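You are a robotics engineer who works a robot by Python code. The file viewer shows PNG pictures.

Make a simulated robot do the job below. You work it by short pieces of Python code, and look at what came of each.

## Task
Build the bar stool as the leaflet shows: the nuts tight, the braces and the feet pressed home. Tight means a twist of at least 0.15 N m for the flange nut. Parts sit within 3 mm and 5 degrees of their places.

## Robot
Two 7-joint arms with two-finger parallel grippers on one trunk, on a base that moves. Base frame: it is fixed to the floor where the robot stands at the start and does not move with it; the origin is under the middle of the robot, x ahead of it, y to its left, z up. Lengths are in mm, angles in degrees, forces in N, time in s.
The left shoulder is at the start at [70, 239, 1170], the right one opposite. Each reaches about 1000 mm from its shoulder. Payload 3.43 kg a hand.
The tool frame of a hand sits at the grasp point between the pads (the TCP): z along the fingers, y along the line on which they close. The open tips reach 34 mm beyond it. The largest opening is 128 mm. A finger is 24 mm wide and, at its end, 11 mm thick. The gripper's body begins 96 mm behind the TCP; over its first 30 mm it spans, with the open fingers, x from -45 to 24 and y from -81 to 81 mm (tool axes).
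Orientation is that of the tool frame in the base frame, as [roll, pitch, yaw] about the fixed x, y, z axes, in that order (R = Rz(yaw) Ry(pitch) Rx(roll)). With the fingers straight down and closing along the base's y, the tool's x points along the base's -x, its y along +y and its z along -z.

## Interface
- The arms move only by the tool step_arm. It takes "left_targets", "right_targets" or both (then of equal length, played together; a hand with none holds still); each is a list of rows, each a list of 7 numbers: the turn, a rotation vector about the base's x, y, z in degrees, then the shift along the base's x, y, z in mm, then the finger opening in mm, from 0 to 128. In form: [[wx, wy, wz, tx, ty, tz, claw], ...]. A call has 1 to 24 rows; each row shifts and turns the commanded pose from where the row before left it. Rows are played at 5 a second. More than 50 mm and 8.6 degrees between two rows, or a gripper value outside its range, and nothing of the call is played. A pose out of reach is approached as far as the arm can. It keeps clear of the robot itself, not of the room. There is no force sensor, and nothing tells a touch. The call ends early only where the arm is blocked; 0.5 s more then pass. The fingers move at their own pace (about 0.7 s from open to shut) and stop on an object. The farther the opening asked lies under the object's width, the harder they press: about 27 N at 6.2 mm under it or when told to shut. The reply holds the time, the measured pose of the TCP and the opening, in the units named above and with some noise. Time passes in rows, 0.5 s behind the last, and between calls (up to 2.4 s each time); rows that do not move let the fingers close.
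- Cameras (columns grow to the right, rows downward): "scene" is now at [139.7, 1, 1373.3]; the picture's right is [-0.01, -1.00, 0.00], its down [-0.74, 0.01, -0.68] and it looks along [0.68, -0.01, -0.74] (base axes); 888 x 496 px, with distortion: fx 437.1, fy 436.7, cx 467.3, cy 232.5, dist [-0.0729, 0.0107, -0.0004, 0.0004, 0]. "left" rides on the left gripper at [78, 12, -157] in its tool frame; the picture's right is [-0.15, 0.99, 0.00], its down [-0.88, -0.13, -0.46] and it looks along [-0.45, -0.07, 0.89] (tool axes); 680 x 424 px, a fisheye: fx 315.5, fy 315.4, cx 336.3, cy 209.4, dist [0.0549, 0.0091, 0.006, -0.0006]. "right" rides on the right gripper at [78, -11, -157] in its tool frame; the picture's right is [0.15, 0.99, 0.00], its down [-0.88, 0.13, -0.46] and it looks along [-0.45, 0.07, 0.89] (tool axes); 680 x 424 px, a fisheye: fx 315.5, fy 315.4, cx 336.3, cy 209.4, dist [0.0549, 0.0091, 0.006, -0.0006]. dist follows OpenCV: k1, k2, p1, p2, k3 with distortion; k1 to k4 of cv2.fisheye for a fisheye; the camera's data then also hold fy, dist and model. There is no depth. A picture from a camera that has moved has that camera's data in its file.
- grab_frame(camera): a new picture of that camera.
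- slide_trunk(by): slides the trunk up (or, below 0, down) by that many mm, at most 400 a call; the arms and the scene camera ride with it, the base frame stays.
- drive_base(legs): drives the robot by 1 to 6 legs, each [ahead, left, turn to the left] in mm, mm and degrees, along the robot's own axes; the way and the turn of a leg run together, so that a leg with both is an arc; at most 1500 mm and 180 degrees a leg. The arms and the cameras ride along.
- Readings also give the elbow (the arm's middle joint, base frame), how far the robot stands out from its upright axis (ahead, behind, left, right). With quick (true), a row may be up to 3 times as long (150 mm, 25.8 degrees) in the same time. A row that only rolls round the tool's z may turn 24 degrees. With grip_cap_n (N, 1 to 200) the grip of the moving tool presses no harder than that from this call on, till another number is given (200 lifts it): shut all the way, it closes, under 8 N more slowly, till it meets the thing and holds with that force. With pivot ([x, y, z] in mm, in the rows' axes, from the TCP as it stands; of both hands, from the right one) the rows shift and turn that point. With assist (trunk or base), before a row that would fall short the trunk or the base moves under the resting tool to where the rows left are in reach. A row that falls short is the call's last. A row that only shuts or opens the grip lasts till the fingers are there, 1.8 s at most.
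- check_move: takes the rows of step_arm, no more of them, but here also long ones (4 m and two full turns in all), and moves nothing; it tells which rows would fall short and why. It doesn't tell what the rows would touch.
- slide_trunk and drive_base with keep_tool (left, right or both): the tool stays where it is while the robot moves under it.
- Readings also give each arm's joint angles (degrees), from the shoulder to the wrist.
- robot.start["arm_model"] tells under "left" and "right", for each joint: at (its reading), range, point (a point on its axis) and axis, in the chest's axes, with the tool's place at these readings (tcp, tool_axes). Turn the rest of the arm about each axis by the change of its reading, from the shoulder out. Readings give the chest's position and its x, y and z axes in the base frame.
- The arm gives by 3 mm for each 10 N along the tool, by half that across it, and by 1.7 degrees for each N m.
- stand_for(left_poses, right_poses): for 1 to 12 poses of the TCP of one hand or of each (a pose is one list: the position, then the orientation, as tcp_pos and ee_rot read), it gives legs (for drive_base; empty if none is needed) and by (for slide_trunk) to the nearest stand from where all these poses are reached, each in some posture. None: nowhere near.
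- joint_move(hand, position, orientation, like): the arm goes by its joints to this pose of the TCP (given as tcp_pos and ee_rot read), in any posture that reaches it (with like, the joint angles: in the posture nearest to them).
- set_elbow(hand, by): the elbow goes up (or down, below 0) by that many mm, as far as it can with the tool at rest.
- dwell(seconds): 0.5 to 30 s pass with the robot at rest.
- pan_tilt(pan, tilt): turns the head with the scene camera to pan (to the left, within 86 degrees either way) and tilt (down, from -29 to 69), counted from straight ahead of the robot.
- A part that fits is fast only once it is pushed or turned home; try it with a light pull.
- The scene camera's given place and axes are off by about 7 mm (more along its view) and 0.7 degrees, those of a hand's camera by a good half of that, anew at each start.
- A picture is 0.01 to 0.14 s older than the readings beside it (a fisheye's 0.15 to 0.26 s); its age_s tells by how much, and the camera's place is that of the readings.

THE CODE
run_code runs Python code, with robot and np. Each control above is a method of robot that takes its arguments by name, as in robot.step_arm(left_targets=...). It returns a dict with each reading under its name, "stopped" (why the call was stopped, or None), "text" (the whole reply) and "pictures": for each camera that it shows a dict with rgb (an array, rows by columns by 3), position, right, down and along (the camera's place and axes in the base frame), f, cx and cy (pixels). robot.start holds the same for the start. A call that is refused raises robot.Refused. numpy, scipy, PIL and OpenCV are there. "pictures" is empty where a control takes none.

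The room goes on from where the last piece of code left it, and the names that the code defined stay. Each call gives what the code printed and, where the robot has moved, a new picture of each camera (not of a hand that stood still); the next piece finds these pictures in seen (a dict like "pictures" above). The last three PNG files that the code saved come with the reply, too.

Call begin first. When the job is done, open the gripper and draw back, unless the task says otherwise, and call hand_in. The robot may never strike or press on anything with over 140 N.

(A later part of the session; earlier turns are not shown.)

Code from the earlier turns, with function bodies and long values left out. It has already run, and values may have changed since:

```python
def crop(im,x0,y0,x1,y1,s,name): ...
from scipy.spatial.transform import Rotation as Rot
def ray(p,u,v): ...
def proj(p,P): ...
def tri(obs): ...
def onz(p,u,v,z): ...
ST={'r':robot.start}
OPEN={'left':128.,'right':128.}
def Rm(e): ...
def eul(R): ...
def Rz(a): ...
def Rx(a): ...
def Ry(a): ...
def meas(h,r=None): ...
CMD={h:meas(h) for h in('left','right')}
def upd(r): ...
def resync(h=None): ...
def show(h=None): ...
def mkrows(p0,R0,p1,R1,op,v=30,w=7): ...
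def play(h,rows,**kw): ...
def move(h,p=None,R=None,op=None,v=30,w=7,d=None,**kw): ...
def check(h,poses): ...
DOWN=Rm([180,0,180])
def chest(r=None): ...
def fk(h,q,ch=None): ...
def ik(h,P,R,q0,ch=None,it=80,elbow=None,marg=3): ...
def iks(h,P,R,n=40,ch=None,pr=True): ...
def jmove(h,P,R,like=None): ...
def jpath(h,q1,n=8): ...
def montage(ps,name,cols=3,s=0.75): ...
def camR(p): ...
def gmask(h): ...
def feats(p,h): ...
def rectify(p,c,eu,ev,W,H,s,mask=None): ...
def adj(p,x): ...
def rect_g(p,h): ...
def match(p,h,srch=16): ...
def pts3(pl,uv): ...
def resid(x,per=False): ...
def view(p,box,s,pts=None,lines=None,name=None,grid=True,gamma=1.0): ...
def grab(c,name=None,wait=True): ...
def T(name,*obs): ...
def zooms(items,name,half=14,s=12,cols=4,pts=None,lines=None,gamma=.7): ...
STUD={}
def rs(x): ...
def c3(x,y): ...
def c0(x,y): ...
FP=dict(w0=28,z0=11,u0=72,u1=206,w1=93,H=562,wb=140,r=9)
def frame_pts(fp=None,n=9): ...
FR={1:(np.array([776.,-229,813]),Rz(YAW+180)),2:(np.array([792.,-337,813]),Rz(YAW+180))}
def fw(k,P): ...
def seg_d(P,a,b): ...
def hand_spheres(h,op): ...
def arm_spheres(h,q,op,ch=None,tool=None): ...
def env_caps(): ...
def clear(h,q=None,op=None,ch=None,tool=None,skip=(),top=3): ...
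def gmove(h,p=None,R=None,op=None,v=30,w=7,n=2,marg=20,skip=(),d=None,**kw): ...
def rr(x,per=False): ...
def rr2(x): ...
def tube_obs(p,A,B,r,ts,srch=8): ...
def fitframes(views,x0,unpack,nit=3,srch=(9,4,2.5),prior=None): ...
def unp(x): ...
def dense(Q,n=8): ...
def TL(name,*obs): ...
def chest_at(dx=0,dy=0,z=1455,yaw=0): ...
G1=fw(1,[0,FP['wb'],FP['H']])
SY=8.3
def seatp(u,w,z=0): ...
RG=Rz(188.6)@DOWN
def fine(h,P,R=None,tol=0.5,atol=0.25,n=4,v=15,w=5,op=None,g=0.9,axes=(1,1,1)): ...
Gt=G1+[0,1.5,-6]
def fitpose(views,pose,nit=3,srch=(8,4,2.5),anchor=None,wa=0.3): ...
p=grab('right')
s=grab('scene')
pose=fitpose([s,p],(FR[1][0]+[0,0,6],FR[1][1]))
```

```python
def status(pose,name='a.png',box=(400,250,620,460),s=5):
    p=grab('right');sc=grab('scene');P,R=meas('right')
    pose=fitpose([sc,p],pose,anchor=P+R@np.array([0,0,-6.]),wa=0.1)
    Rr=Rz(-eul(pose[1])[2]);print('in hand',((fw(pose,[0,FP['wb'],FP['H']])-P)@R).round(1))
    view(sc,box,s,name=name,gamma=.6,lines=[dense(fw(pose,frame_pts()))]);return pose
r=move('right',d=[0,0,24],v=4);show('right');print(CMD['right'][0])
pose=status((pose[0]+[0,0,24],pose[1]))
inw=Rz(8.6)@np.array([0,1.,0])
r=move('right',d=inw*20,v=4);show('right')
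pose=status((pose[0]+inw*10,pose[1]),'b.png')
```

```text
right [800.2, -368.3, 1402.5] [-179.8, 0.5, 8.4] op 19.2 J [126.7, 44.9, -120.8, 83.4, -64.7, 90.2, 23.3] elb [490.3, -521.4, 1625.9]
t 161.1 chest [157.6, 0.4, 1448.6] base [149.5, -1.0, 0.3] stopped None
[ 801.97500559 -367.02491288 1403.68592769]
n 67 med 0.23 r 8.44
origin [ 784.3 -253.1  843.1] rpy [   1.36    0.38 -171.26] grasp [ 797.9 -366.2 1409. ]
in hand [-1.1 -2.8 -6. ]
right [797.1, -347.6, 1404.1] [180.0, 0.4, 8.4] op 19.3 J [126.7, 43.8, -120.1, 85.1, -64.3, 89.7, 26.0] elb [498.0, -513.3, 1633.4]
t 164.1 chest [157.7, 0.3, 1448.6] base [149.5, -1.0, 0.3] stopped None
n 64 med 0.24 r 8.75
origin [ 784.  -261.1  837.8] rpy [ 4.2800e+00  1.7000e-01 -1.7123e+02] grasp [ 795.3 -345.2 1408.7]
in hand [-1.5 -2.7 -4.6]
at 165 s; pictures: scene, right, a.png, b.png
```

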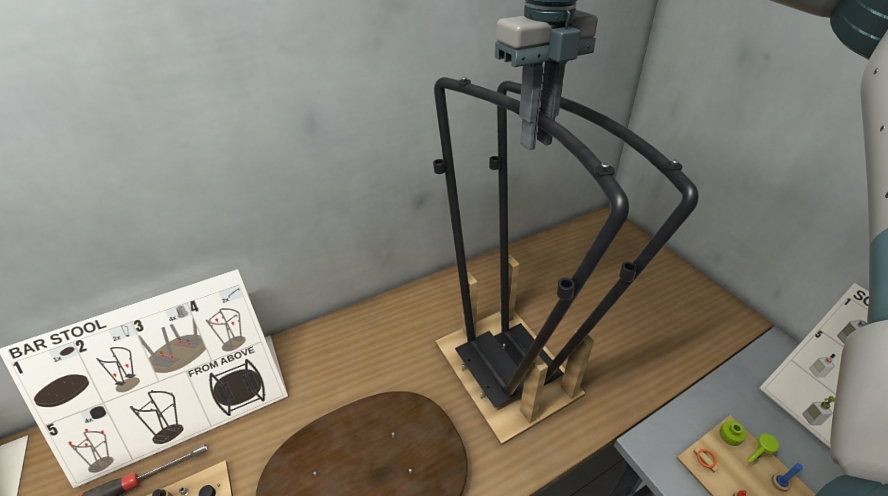

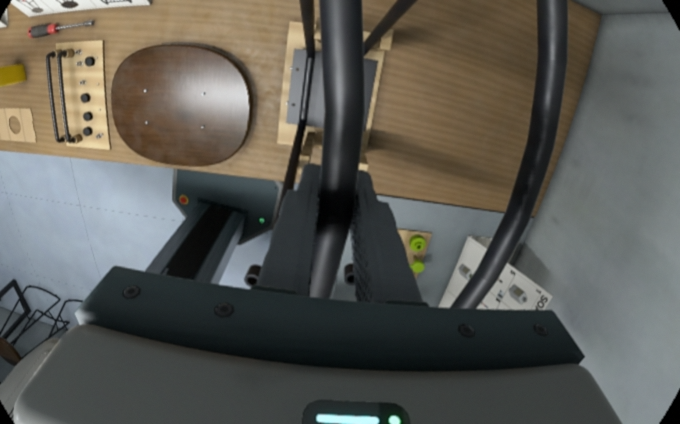

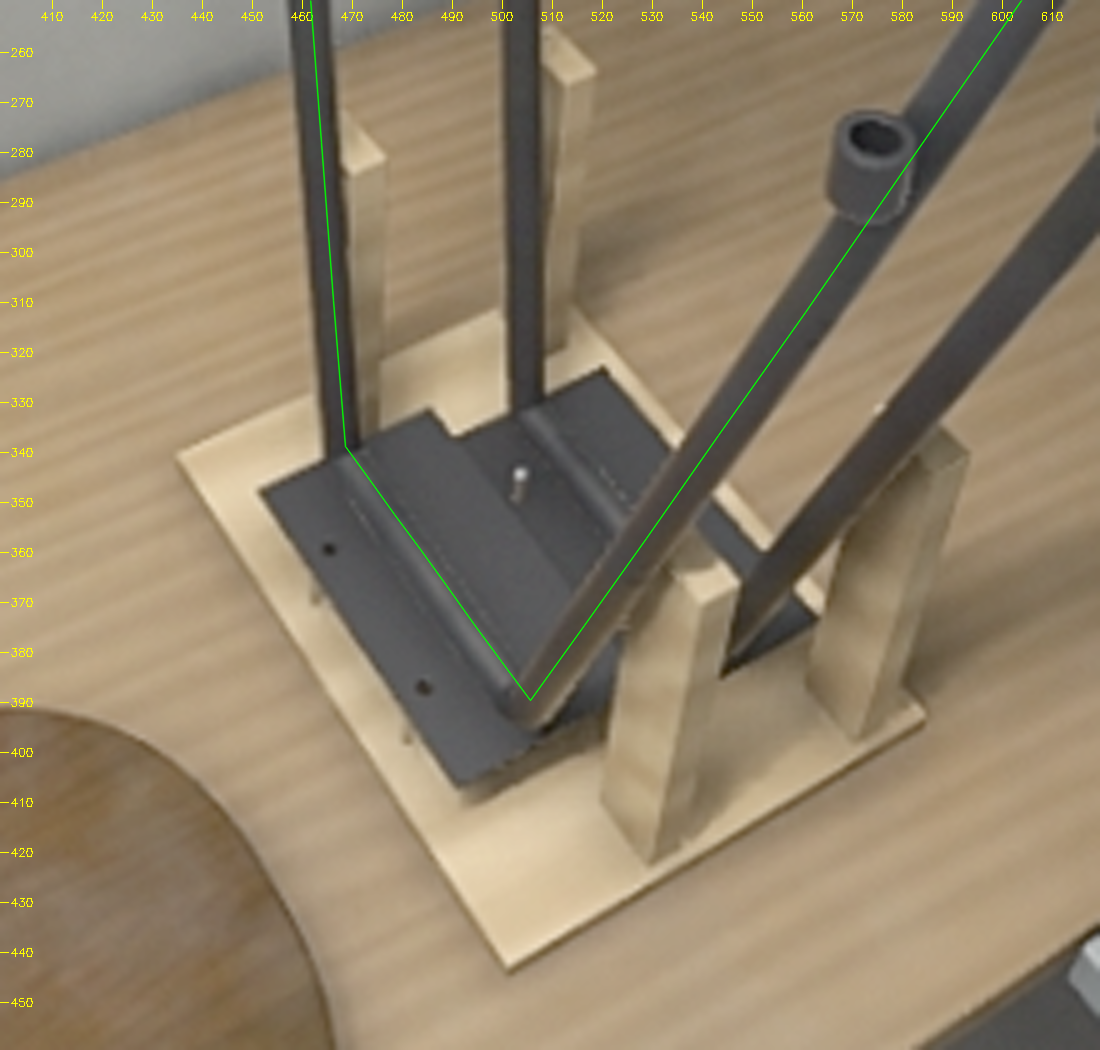

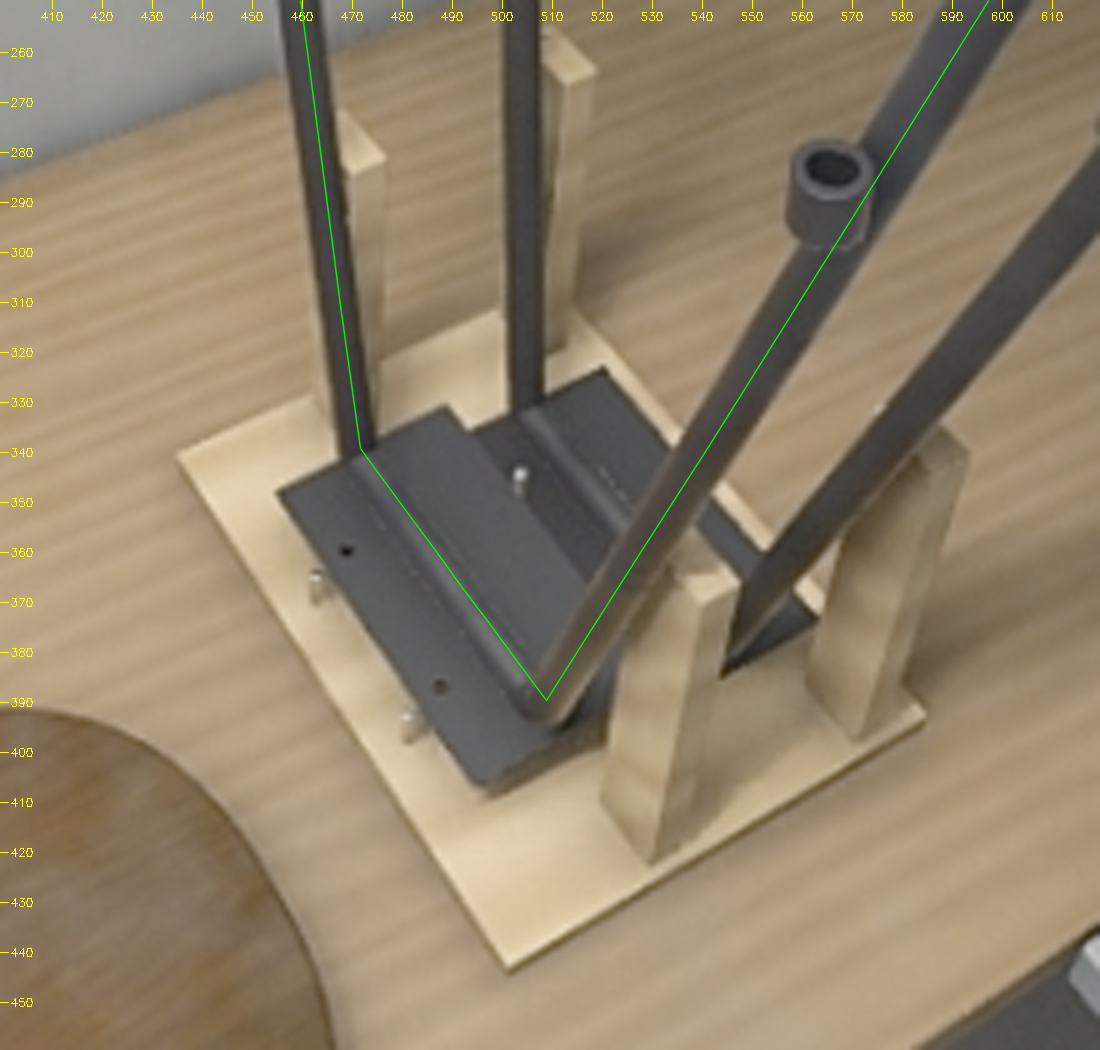

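```python
def guess(pose,dG,dt):
    g=np.array([0,FP['wb'],FP['H']]);G=fw(pose,g)+dG;R=pose[1]@Rx(dt);return G-R@g,R
for i in range(3):
    d=inw*20+[0,0,8]
    r=move('right',d=d,v=3);print(meas('right')[0])
    pose=status(guess(pose,d,2.0),'abc'[i]+'.png')
```

```text
[ 793.5 -329.6 1412.3]
n 57 med 0.28 r 8.81
origin [ 786.5 -267.9  843.8] rpy [   6.97    0.4  -170.75] grasp [ 791.9 -325.7 1418.1]
in hand [-1.2 -3.7 -5.8]
[ 791.2 -307.8 1418.6]
n 54 med 0.23 r 8.89
origin [ 783.3 -269.9  848. ] rpy [ 9.0600e+00 -1.2000e-01 -1.7076e+02] grasp [ 790.4 -306.2 1424.1]
in hand [-0.5 -1.9 -5.4]
[ 788.  -287.9 1426.9]
n 46 med 0.15 r 8.72
origin [ 787.2 -274.5  852.7] rpy [  11.55    0.25 -170.99] grasp [ 786.6 -286.6 1429.8]
in hand [-1.2 -1.6 -3. ]
at 174 s; pictures: scene, right, a.png, b.png, c.png
```

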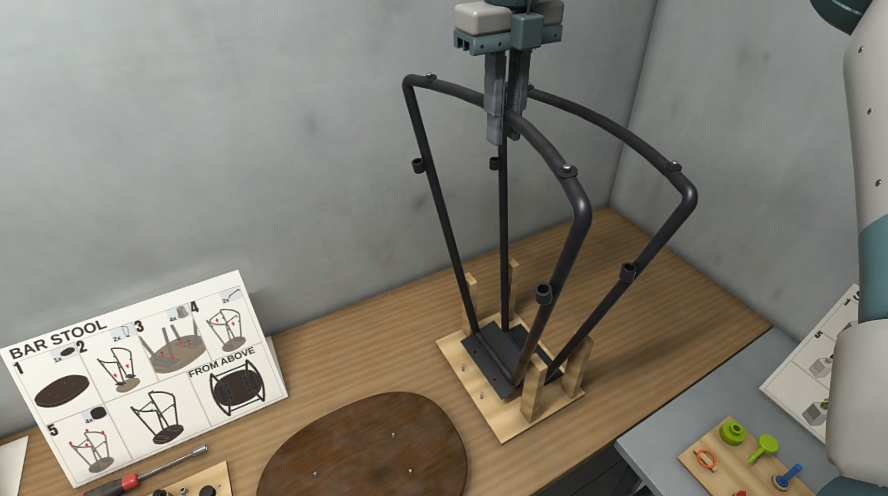

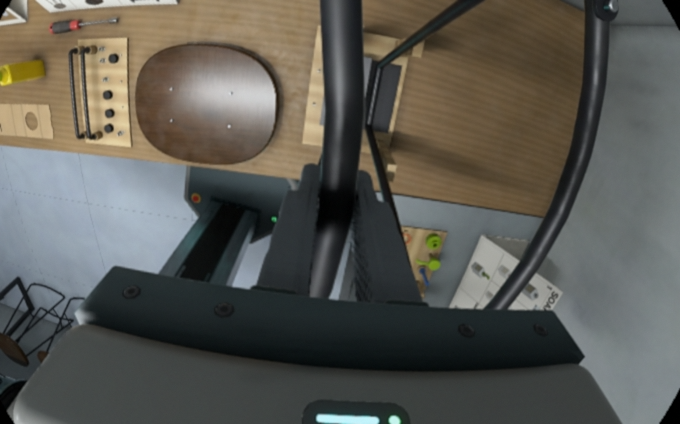

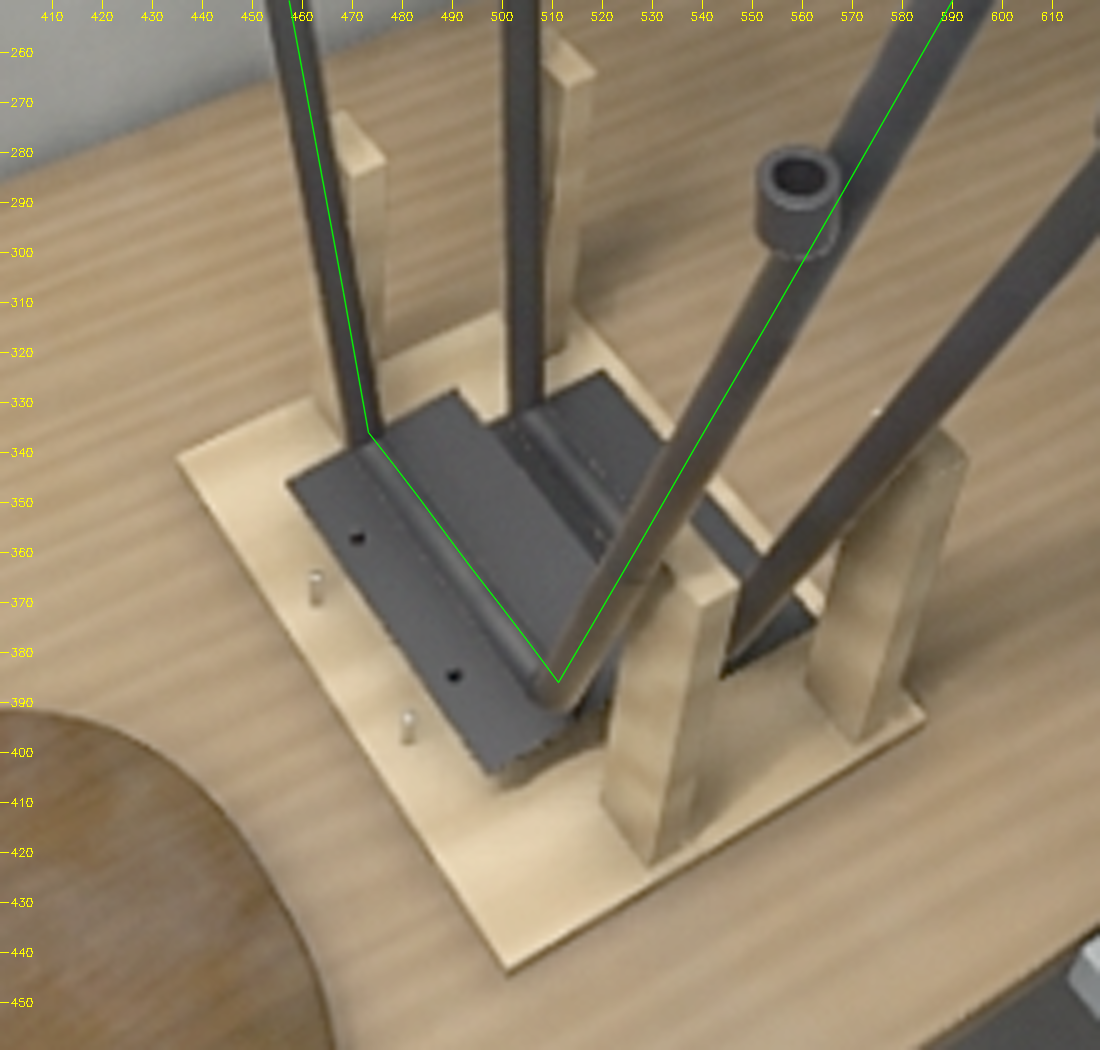

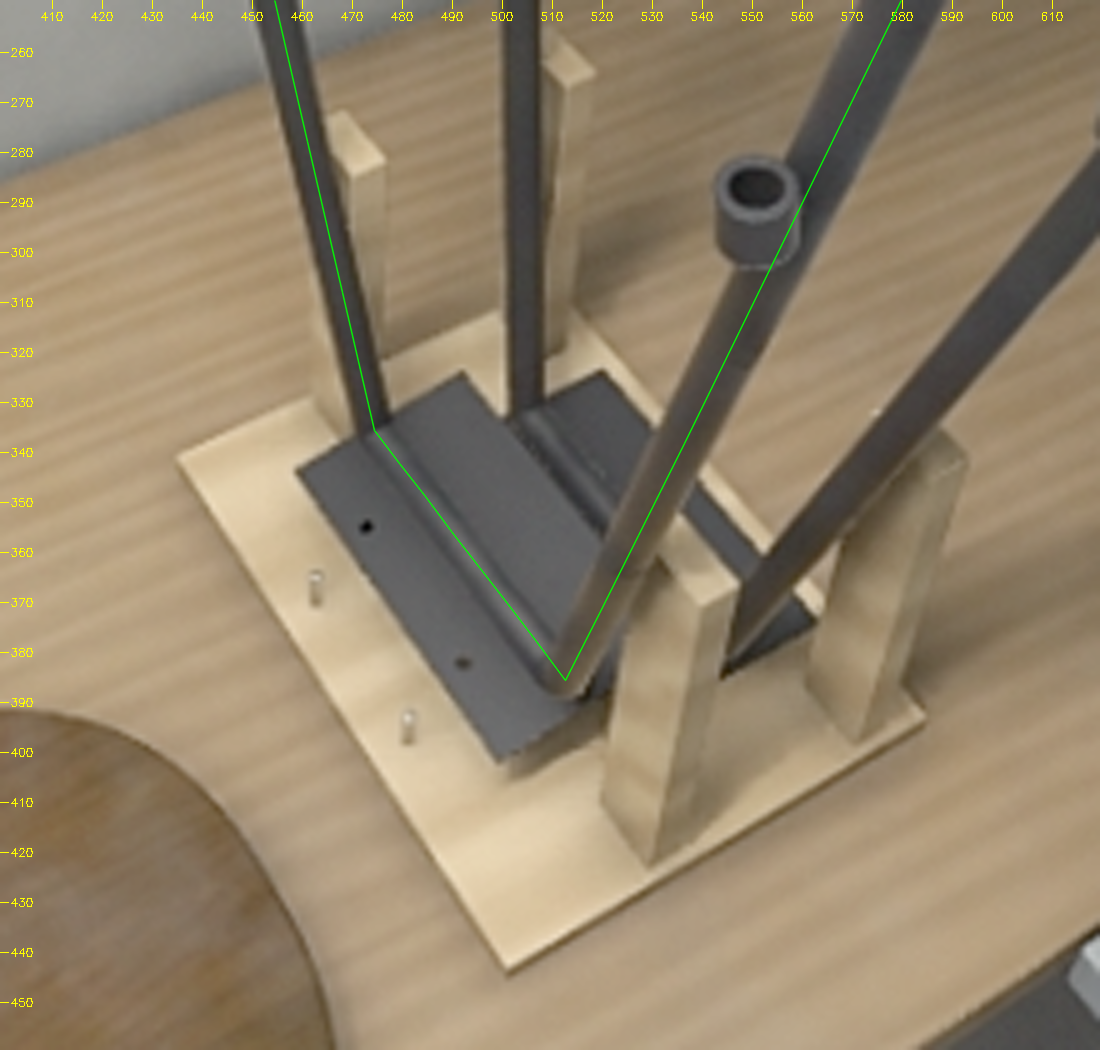

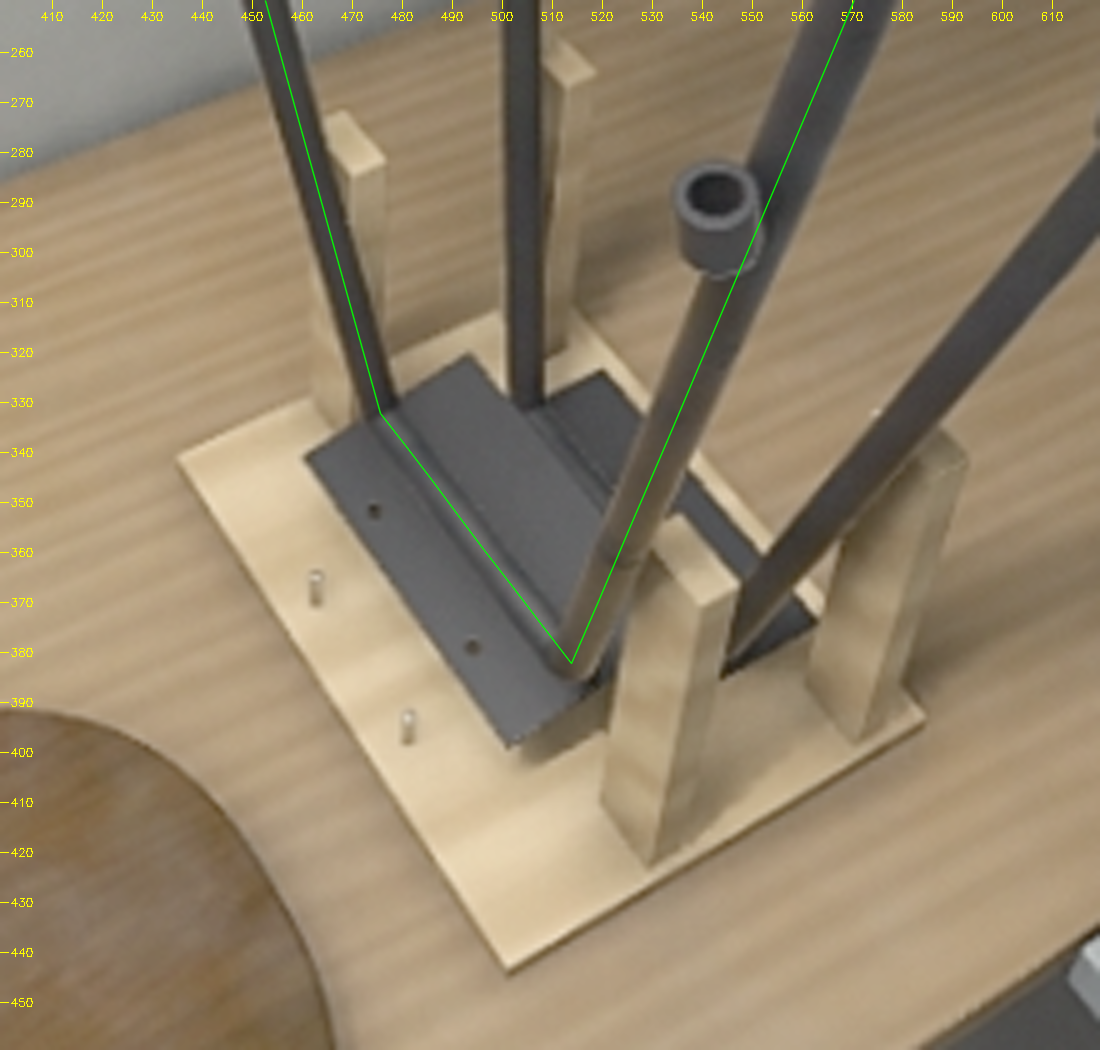

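```python
for i in range(2):
    d=inw*25+[0,0,10]
    r=move('right',d=d,v=3);print(meas('right')[0],ST['r']['right_opening'])
    pose=status(guess(pose,d,0.5),'abc'[i]+'.png')
view(grab('right'),(260,120,420,320),5,name='c.png',gamma=.6)
```

```text
[ 785.  -263.1 1438.6] 19.5
n 47 med 0.13 r 8.68
origin [ 784.8 -253.4  864.4] rpy [  11.88    0.29 -170.98] grasp [ 783.3 -262.4 1441.6]
in hand [-1.4 -1.5 -3.1]
[ 779.6 -238.7 1448.6] 19.5
n 46 med 0.18 r 8.65
origin [ 780.2 -229.5  873.9] rpy [  12.04    0.48 -171.1 ] grasp [ 776.5 -237.1 1451.1]
in hand [-3.  -2.5 -2.8]
at 181 s; pictures: scene, right, a.png, b.png, c.png
```

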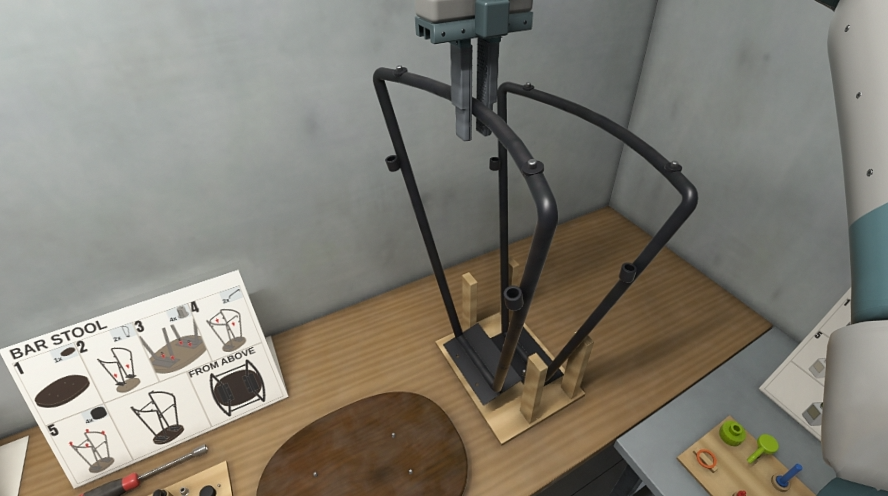

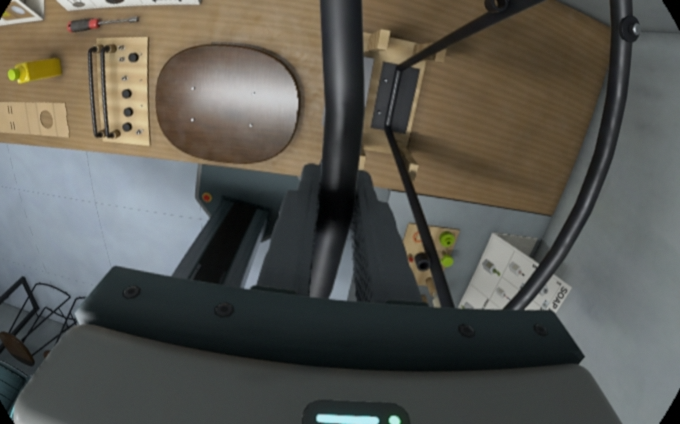

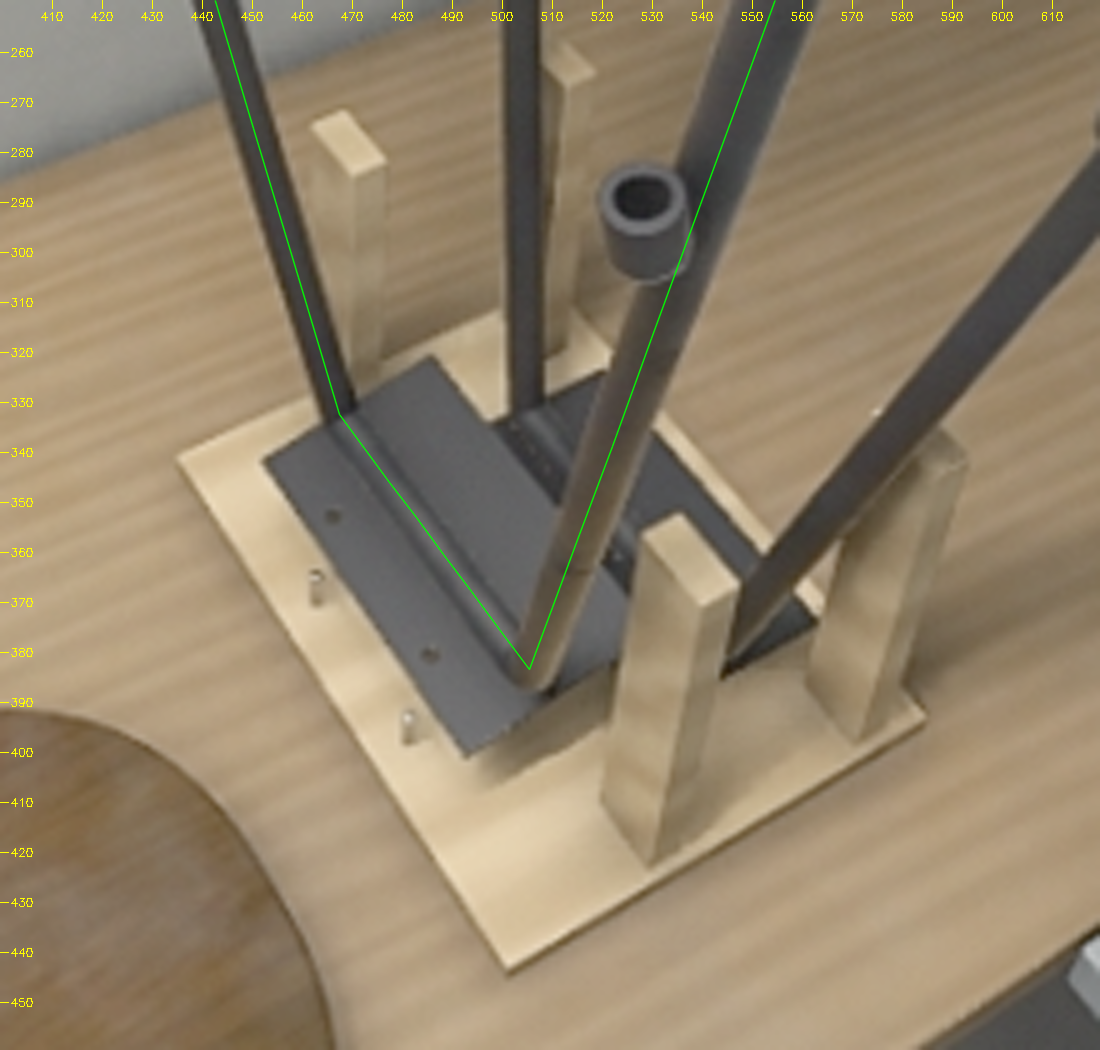

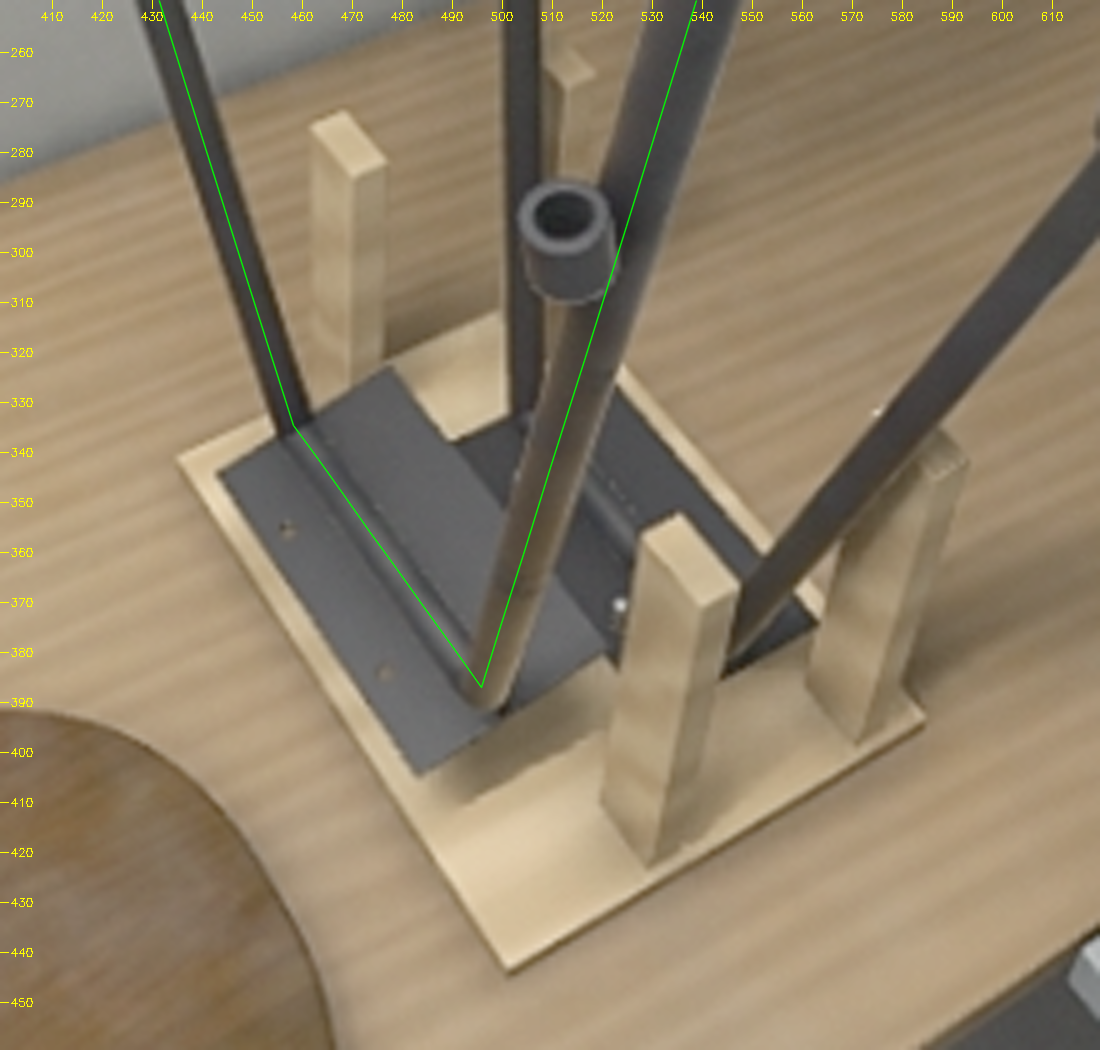

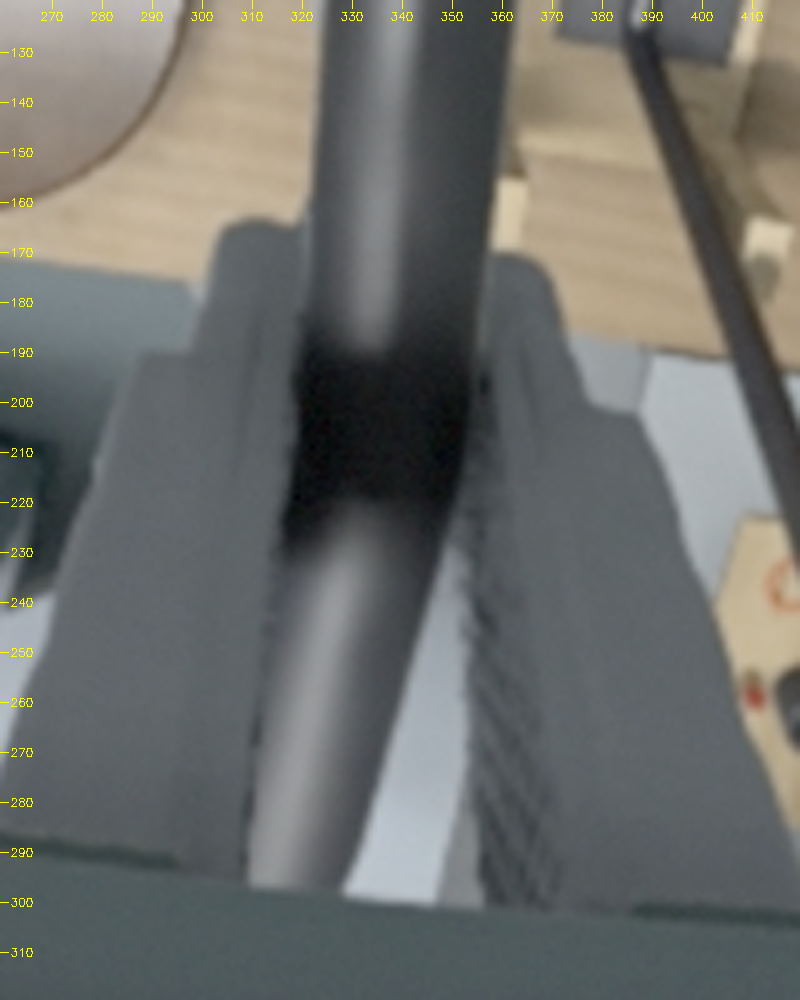

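```python
def smove(h,p=None,R=None,n=24,op=None,rv=None,d=None):
    p0,R0=CMD[h];p=p0 if p is None else np.array(p,float);R=R0 if R is None else R
    if d is not None: p=p+np.array(d,float)
    rv=np.degrees(Rot.from_matrix(R@R0.T).as_rotvec()) if rv is None else np.array(rv,float)
    s=np.diff((1-np.cos(np.linspace(0,np.pi,n+1)))/2)
    return play(h,[list(rv*k)+list((p-p0)*k)+[OPEN[h] if op is None else op] for k in s])
def carry(pose,before):
    (p0,R0),(p1,R1)=before,meas('right');D=R1@R0.T
    return p1+D@(pose[0]-p0),D@pose[1]
del FR[1]
b=meas('right');check('right',[([720,-20,1455],RG),([720,-20,1455],Rz(90)@RG),([700,0,1455],Rz(179.7)@RG),([654,104,1440],Rz(179.7)@RG)])
r=smove('right',[720,-20,1458]);show('right')
upd(robot.pan_tilt(pan=0,tilt=45))
pose=status(carry(pose,b),'a.png',(250,0,700,496),2)
```

```text
every row is in reach
right [717.1, -21.5, 1457.8] [-179.8, 0.4, 8.8] op 19.5 J [131.0, 15.1, -111.3, 90.7, -50.2, 82.9, 56.7] elb [549.1, -320.2, 1718.9]
t 186.7 chest [158.8, 4.3, 1450.3] base [149.5, -1.0, 0.3] stopped None
n 40 med 0.13 r 9.23
origin [722.2 -14.  884.7] rpy [  12.34    0.67 -171.18] grasp [ 716.1  -19.  1461.9]
in hand [-0.4 -2.3 -2.9]
at 189 s; pictures: scene, right, a.png
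```

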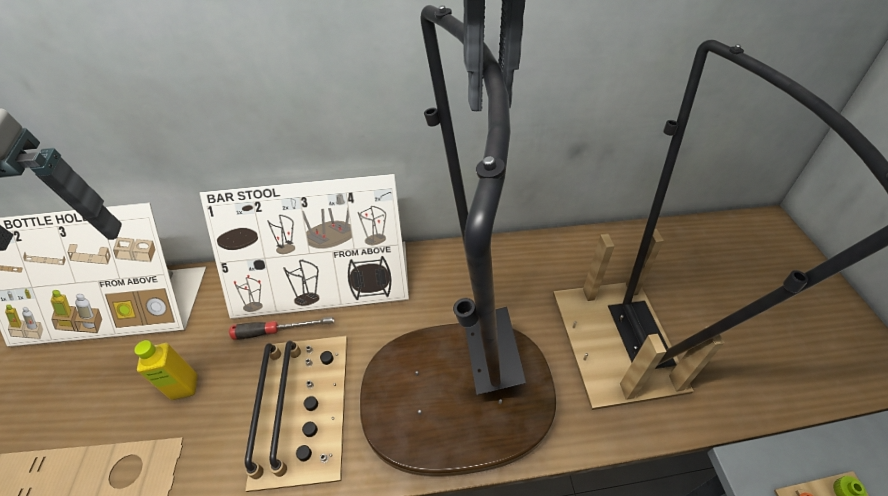

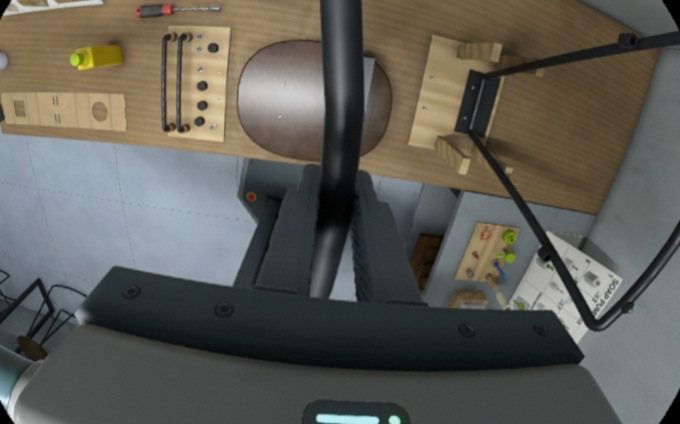

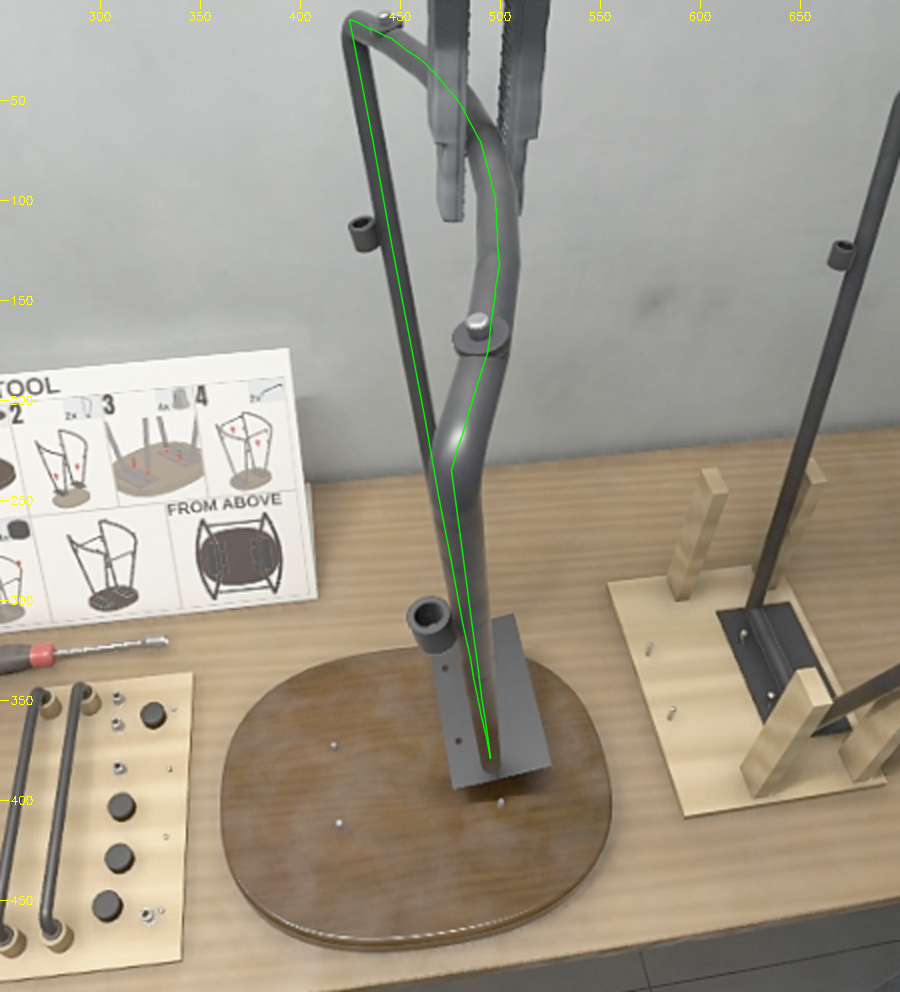

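```python
b=meas('right')
r=smove('right',rv=[0,0,90]);show('right')
pose=status(carry(pose,b),'a.png',(150,0,750,496),2)
b=meas('right')
if not r['stopped']: r=smove('right',rv=[0,0,89.7]);show('right')
pose=status(carry(pose,b),'b.png',(150,0,750,496),2)
```

```text
right [717.1, -21.1, 1458.5] [-179.7, 0.0, 98.1] op 19.5 J [120.0, 17.5, -94.8, 90.6, -61.3, 94.1, -25.0] elb [584.3, -337.5, 1657.8]
t 193.9 chest [159.0, 4.1, 1450.0] base [149.5, -1.0, 0.3] stopped None
n 49 med 0.12 r 8.88
origin [711.9 -20.3 885.6] rpy [ 12.66  -0.17 -81.43] grasp [ 712.4  -18.5 1462.8]
in hand [ 2.  -4.4 -4.8]
right [717.0, -21.2, 1456.5] [-179.8, -0.1, -171.7] op 19.4 J [114.2, 17.7, -86.1, 91.2, -66.7, 100.3, -111.7] elb [602.1, -335.5, 1618.6]
t 200.3 chest [159.0, 4.3, 1449.8] base [149.5, -1.0, 0.3] stopped None
n 42 med 0.16 r 8.88
origin [718.6 -23.6 878.2] rpy [12.51 -0.02  8.81] grasp [ 718.1  -21.4 1455.4]
in hand [-1.  -0.6  1.3]
at 201 s; pictures: scene, right, a.png, b.png
```

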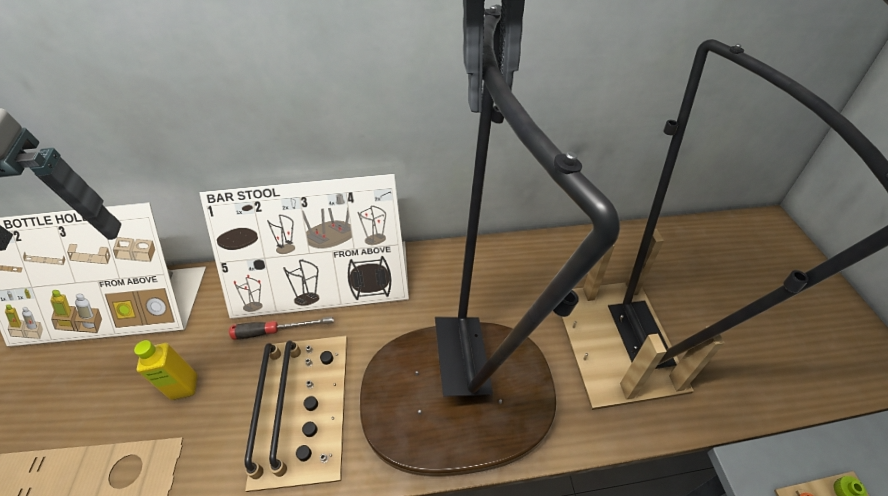

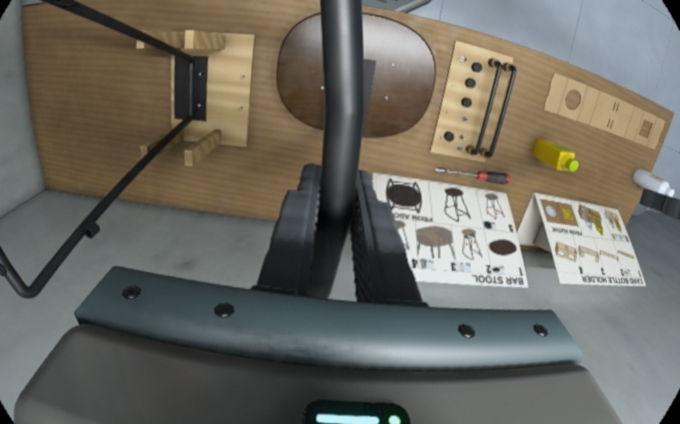

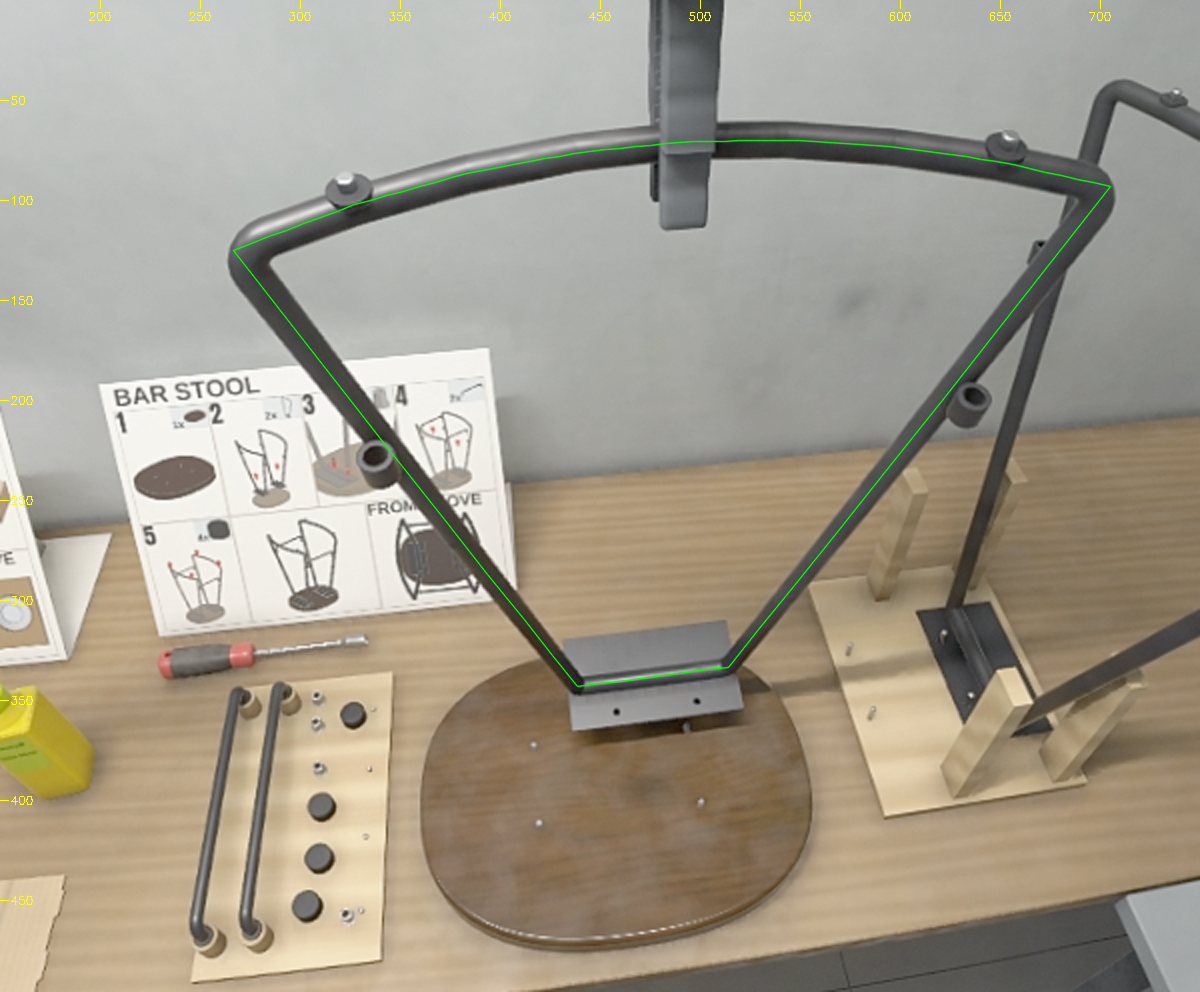

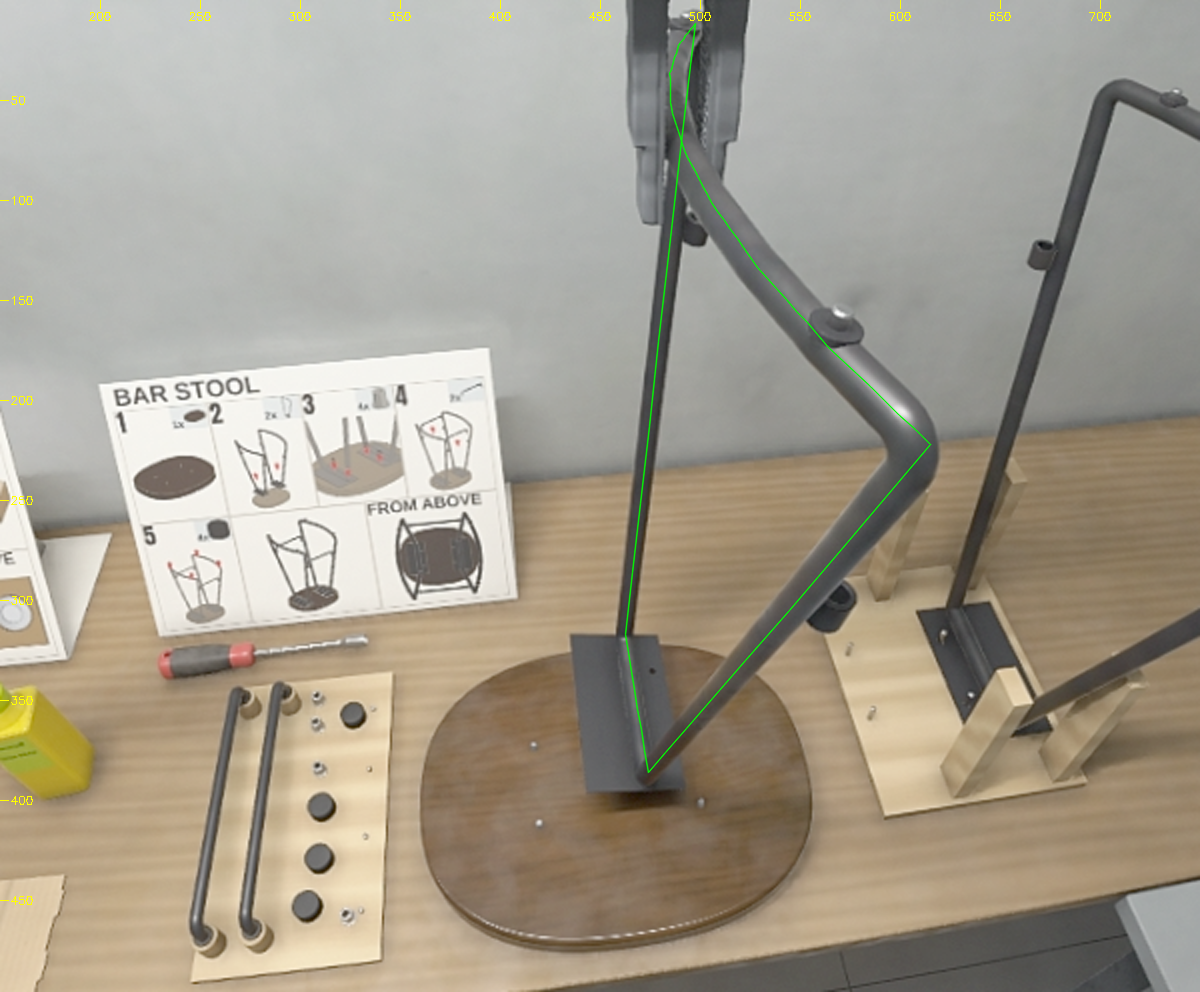

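```python
FR[1]=pose
D8=Rz(SY)@DOWN
VP=seatp(25,178,100)
r=gmove('left',[620,330,1100],D8,op=0,n=5,marg=30);show('left')
r=r and gmove('left',VP,D8,n=3,marg=30);show('left');print(clear('left'))
V0=grab('left','V0')
view(V0,(150,60,400,300),5,name='a.png',pts=np.array(list(STUD.values())),gamma=.7)
# clearance with the frame at its final hover and upright poses
for t in(12.5,0):
    FR[1]=(seatp(0,77.7,12 if t else 0),Rz(SY)@Rx(t));print(t,clear('left'))
FR[1]=pose
```

```text
left [619.8, 328.1, 1099.9] [180.0, 0.2, -171.6] op 0.0 J [79.7, 63.3, -97.0, 125.7, 76.1, -79.5, 72.2] elb [436.9, 607.7, 1406.7]
t 205.0 chest [160.2, 2.1, 1450.2] base [149.5, -1.0, 0.3] stopped None
left [660.1, 198.4, 932.2] [-179.8, 0.2, -171.6] op 0.0 J [66.0, 39.7, -102.0, 106.8, 62.6, -70.1, 82.2] elb [537.5, 490.2, 1297.4]
t 208.1 chest [158.9, 0.3, 1446.8] base [149.5, -1.0, 0.3] stopped None
[(142, ('body', 'frame1'))]
12.5 [(51, ('body', 'frame1')), (63, ('finger', 'frame1')), (94, ('cam', 'frame1'))]
0 [(49, ('body', 'frame1')), (54, ('cam', 'frame1')), (67, ('wrist', 'frame1'))]
at 209 s; pictures: scene, left, a.png
```

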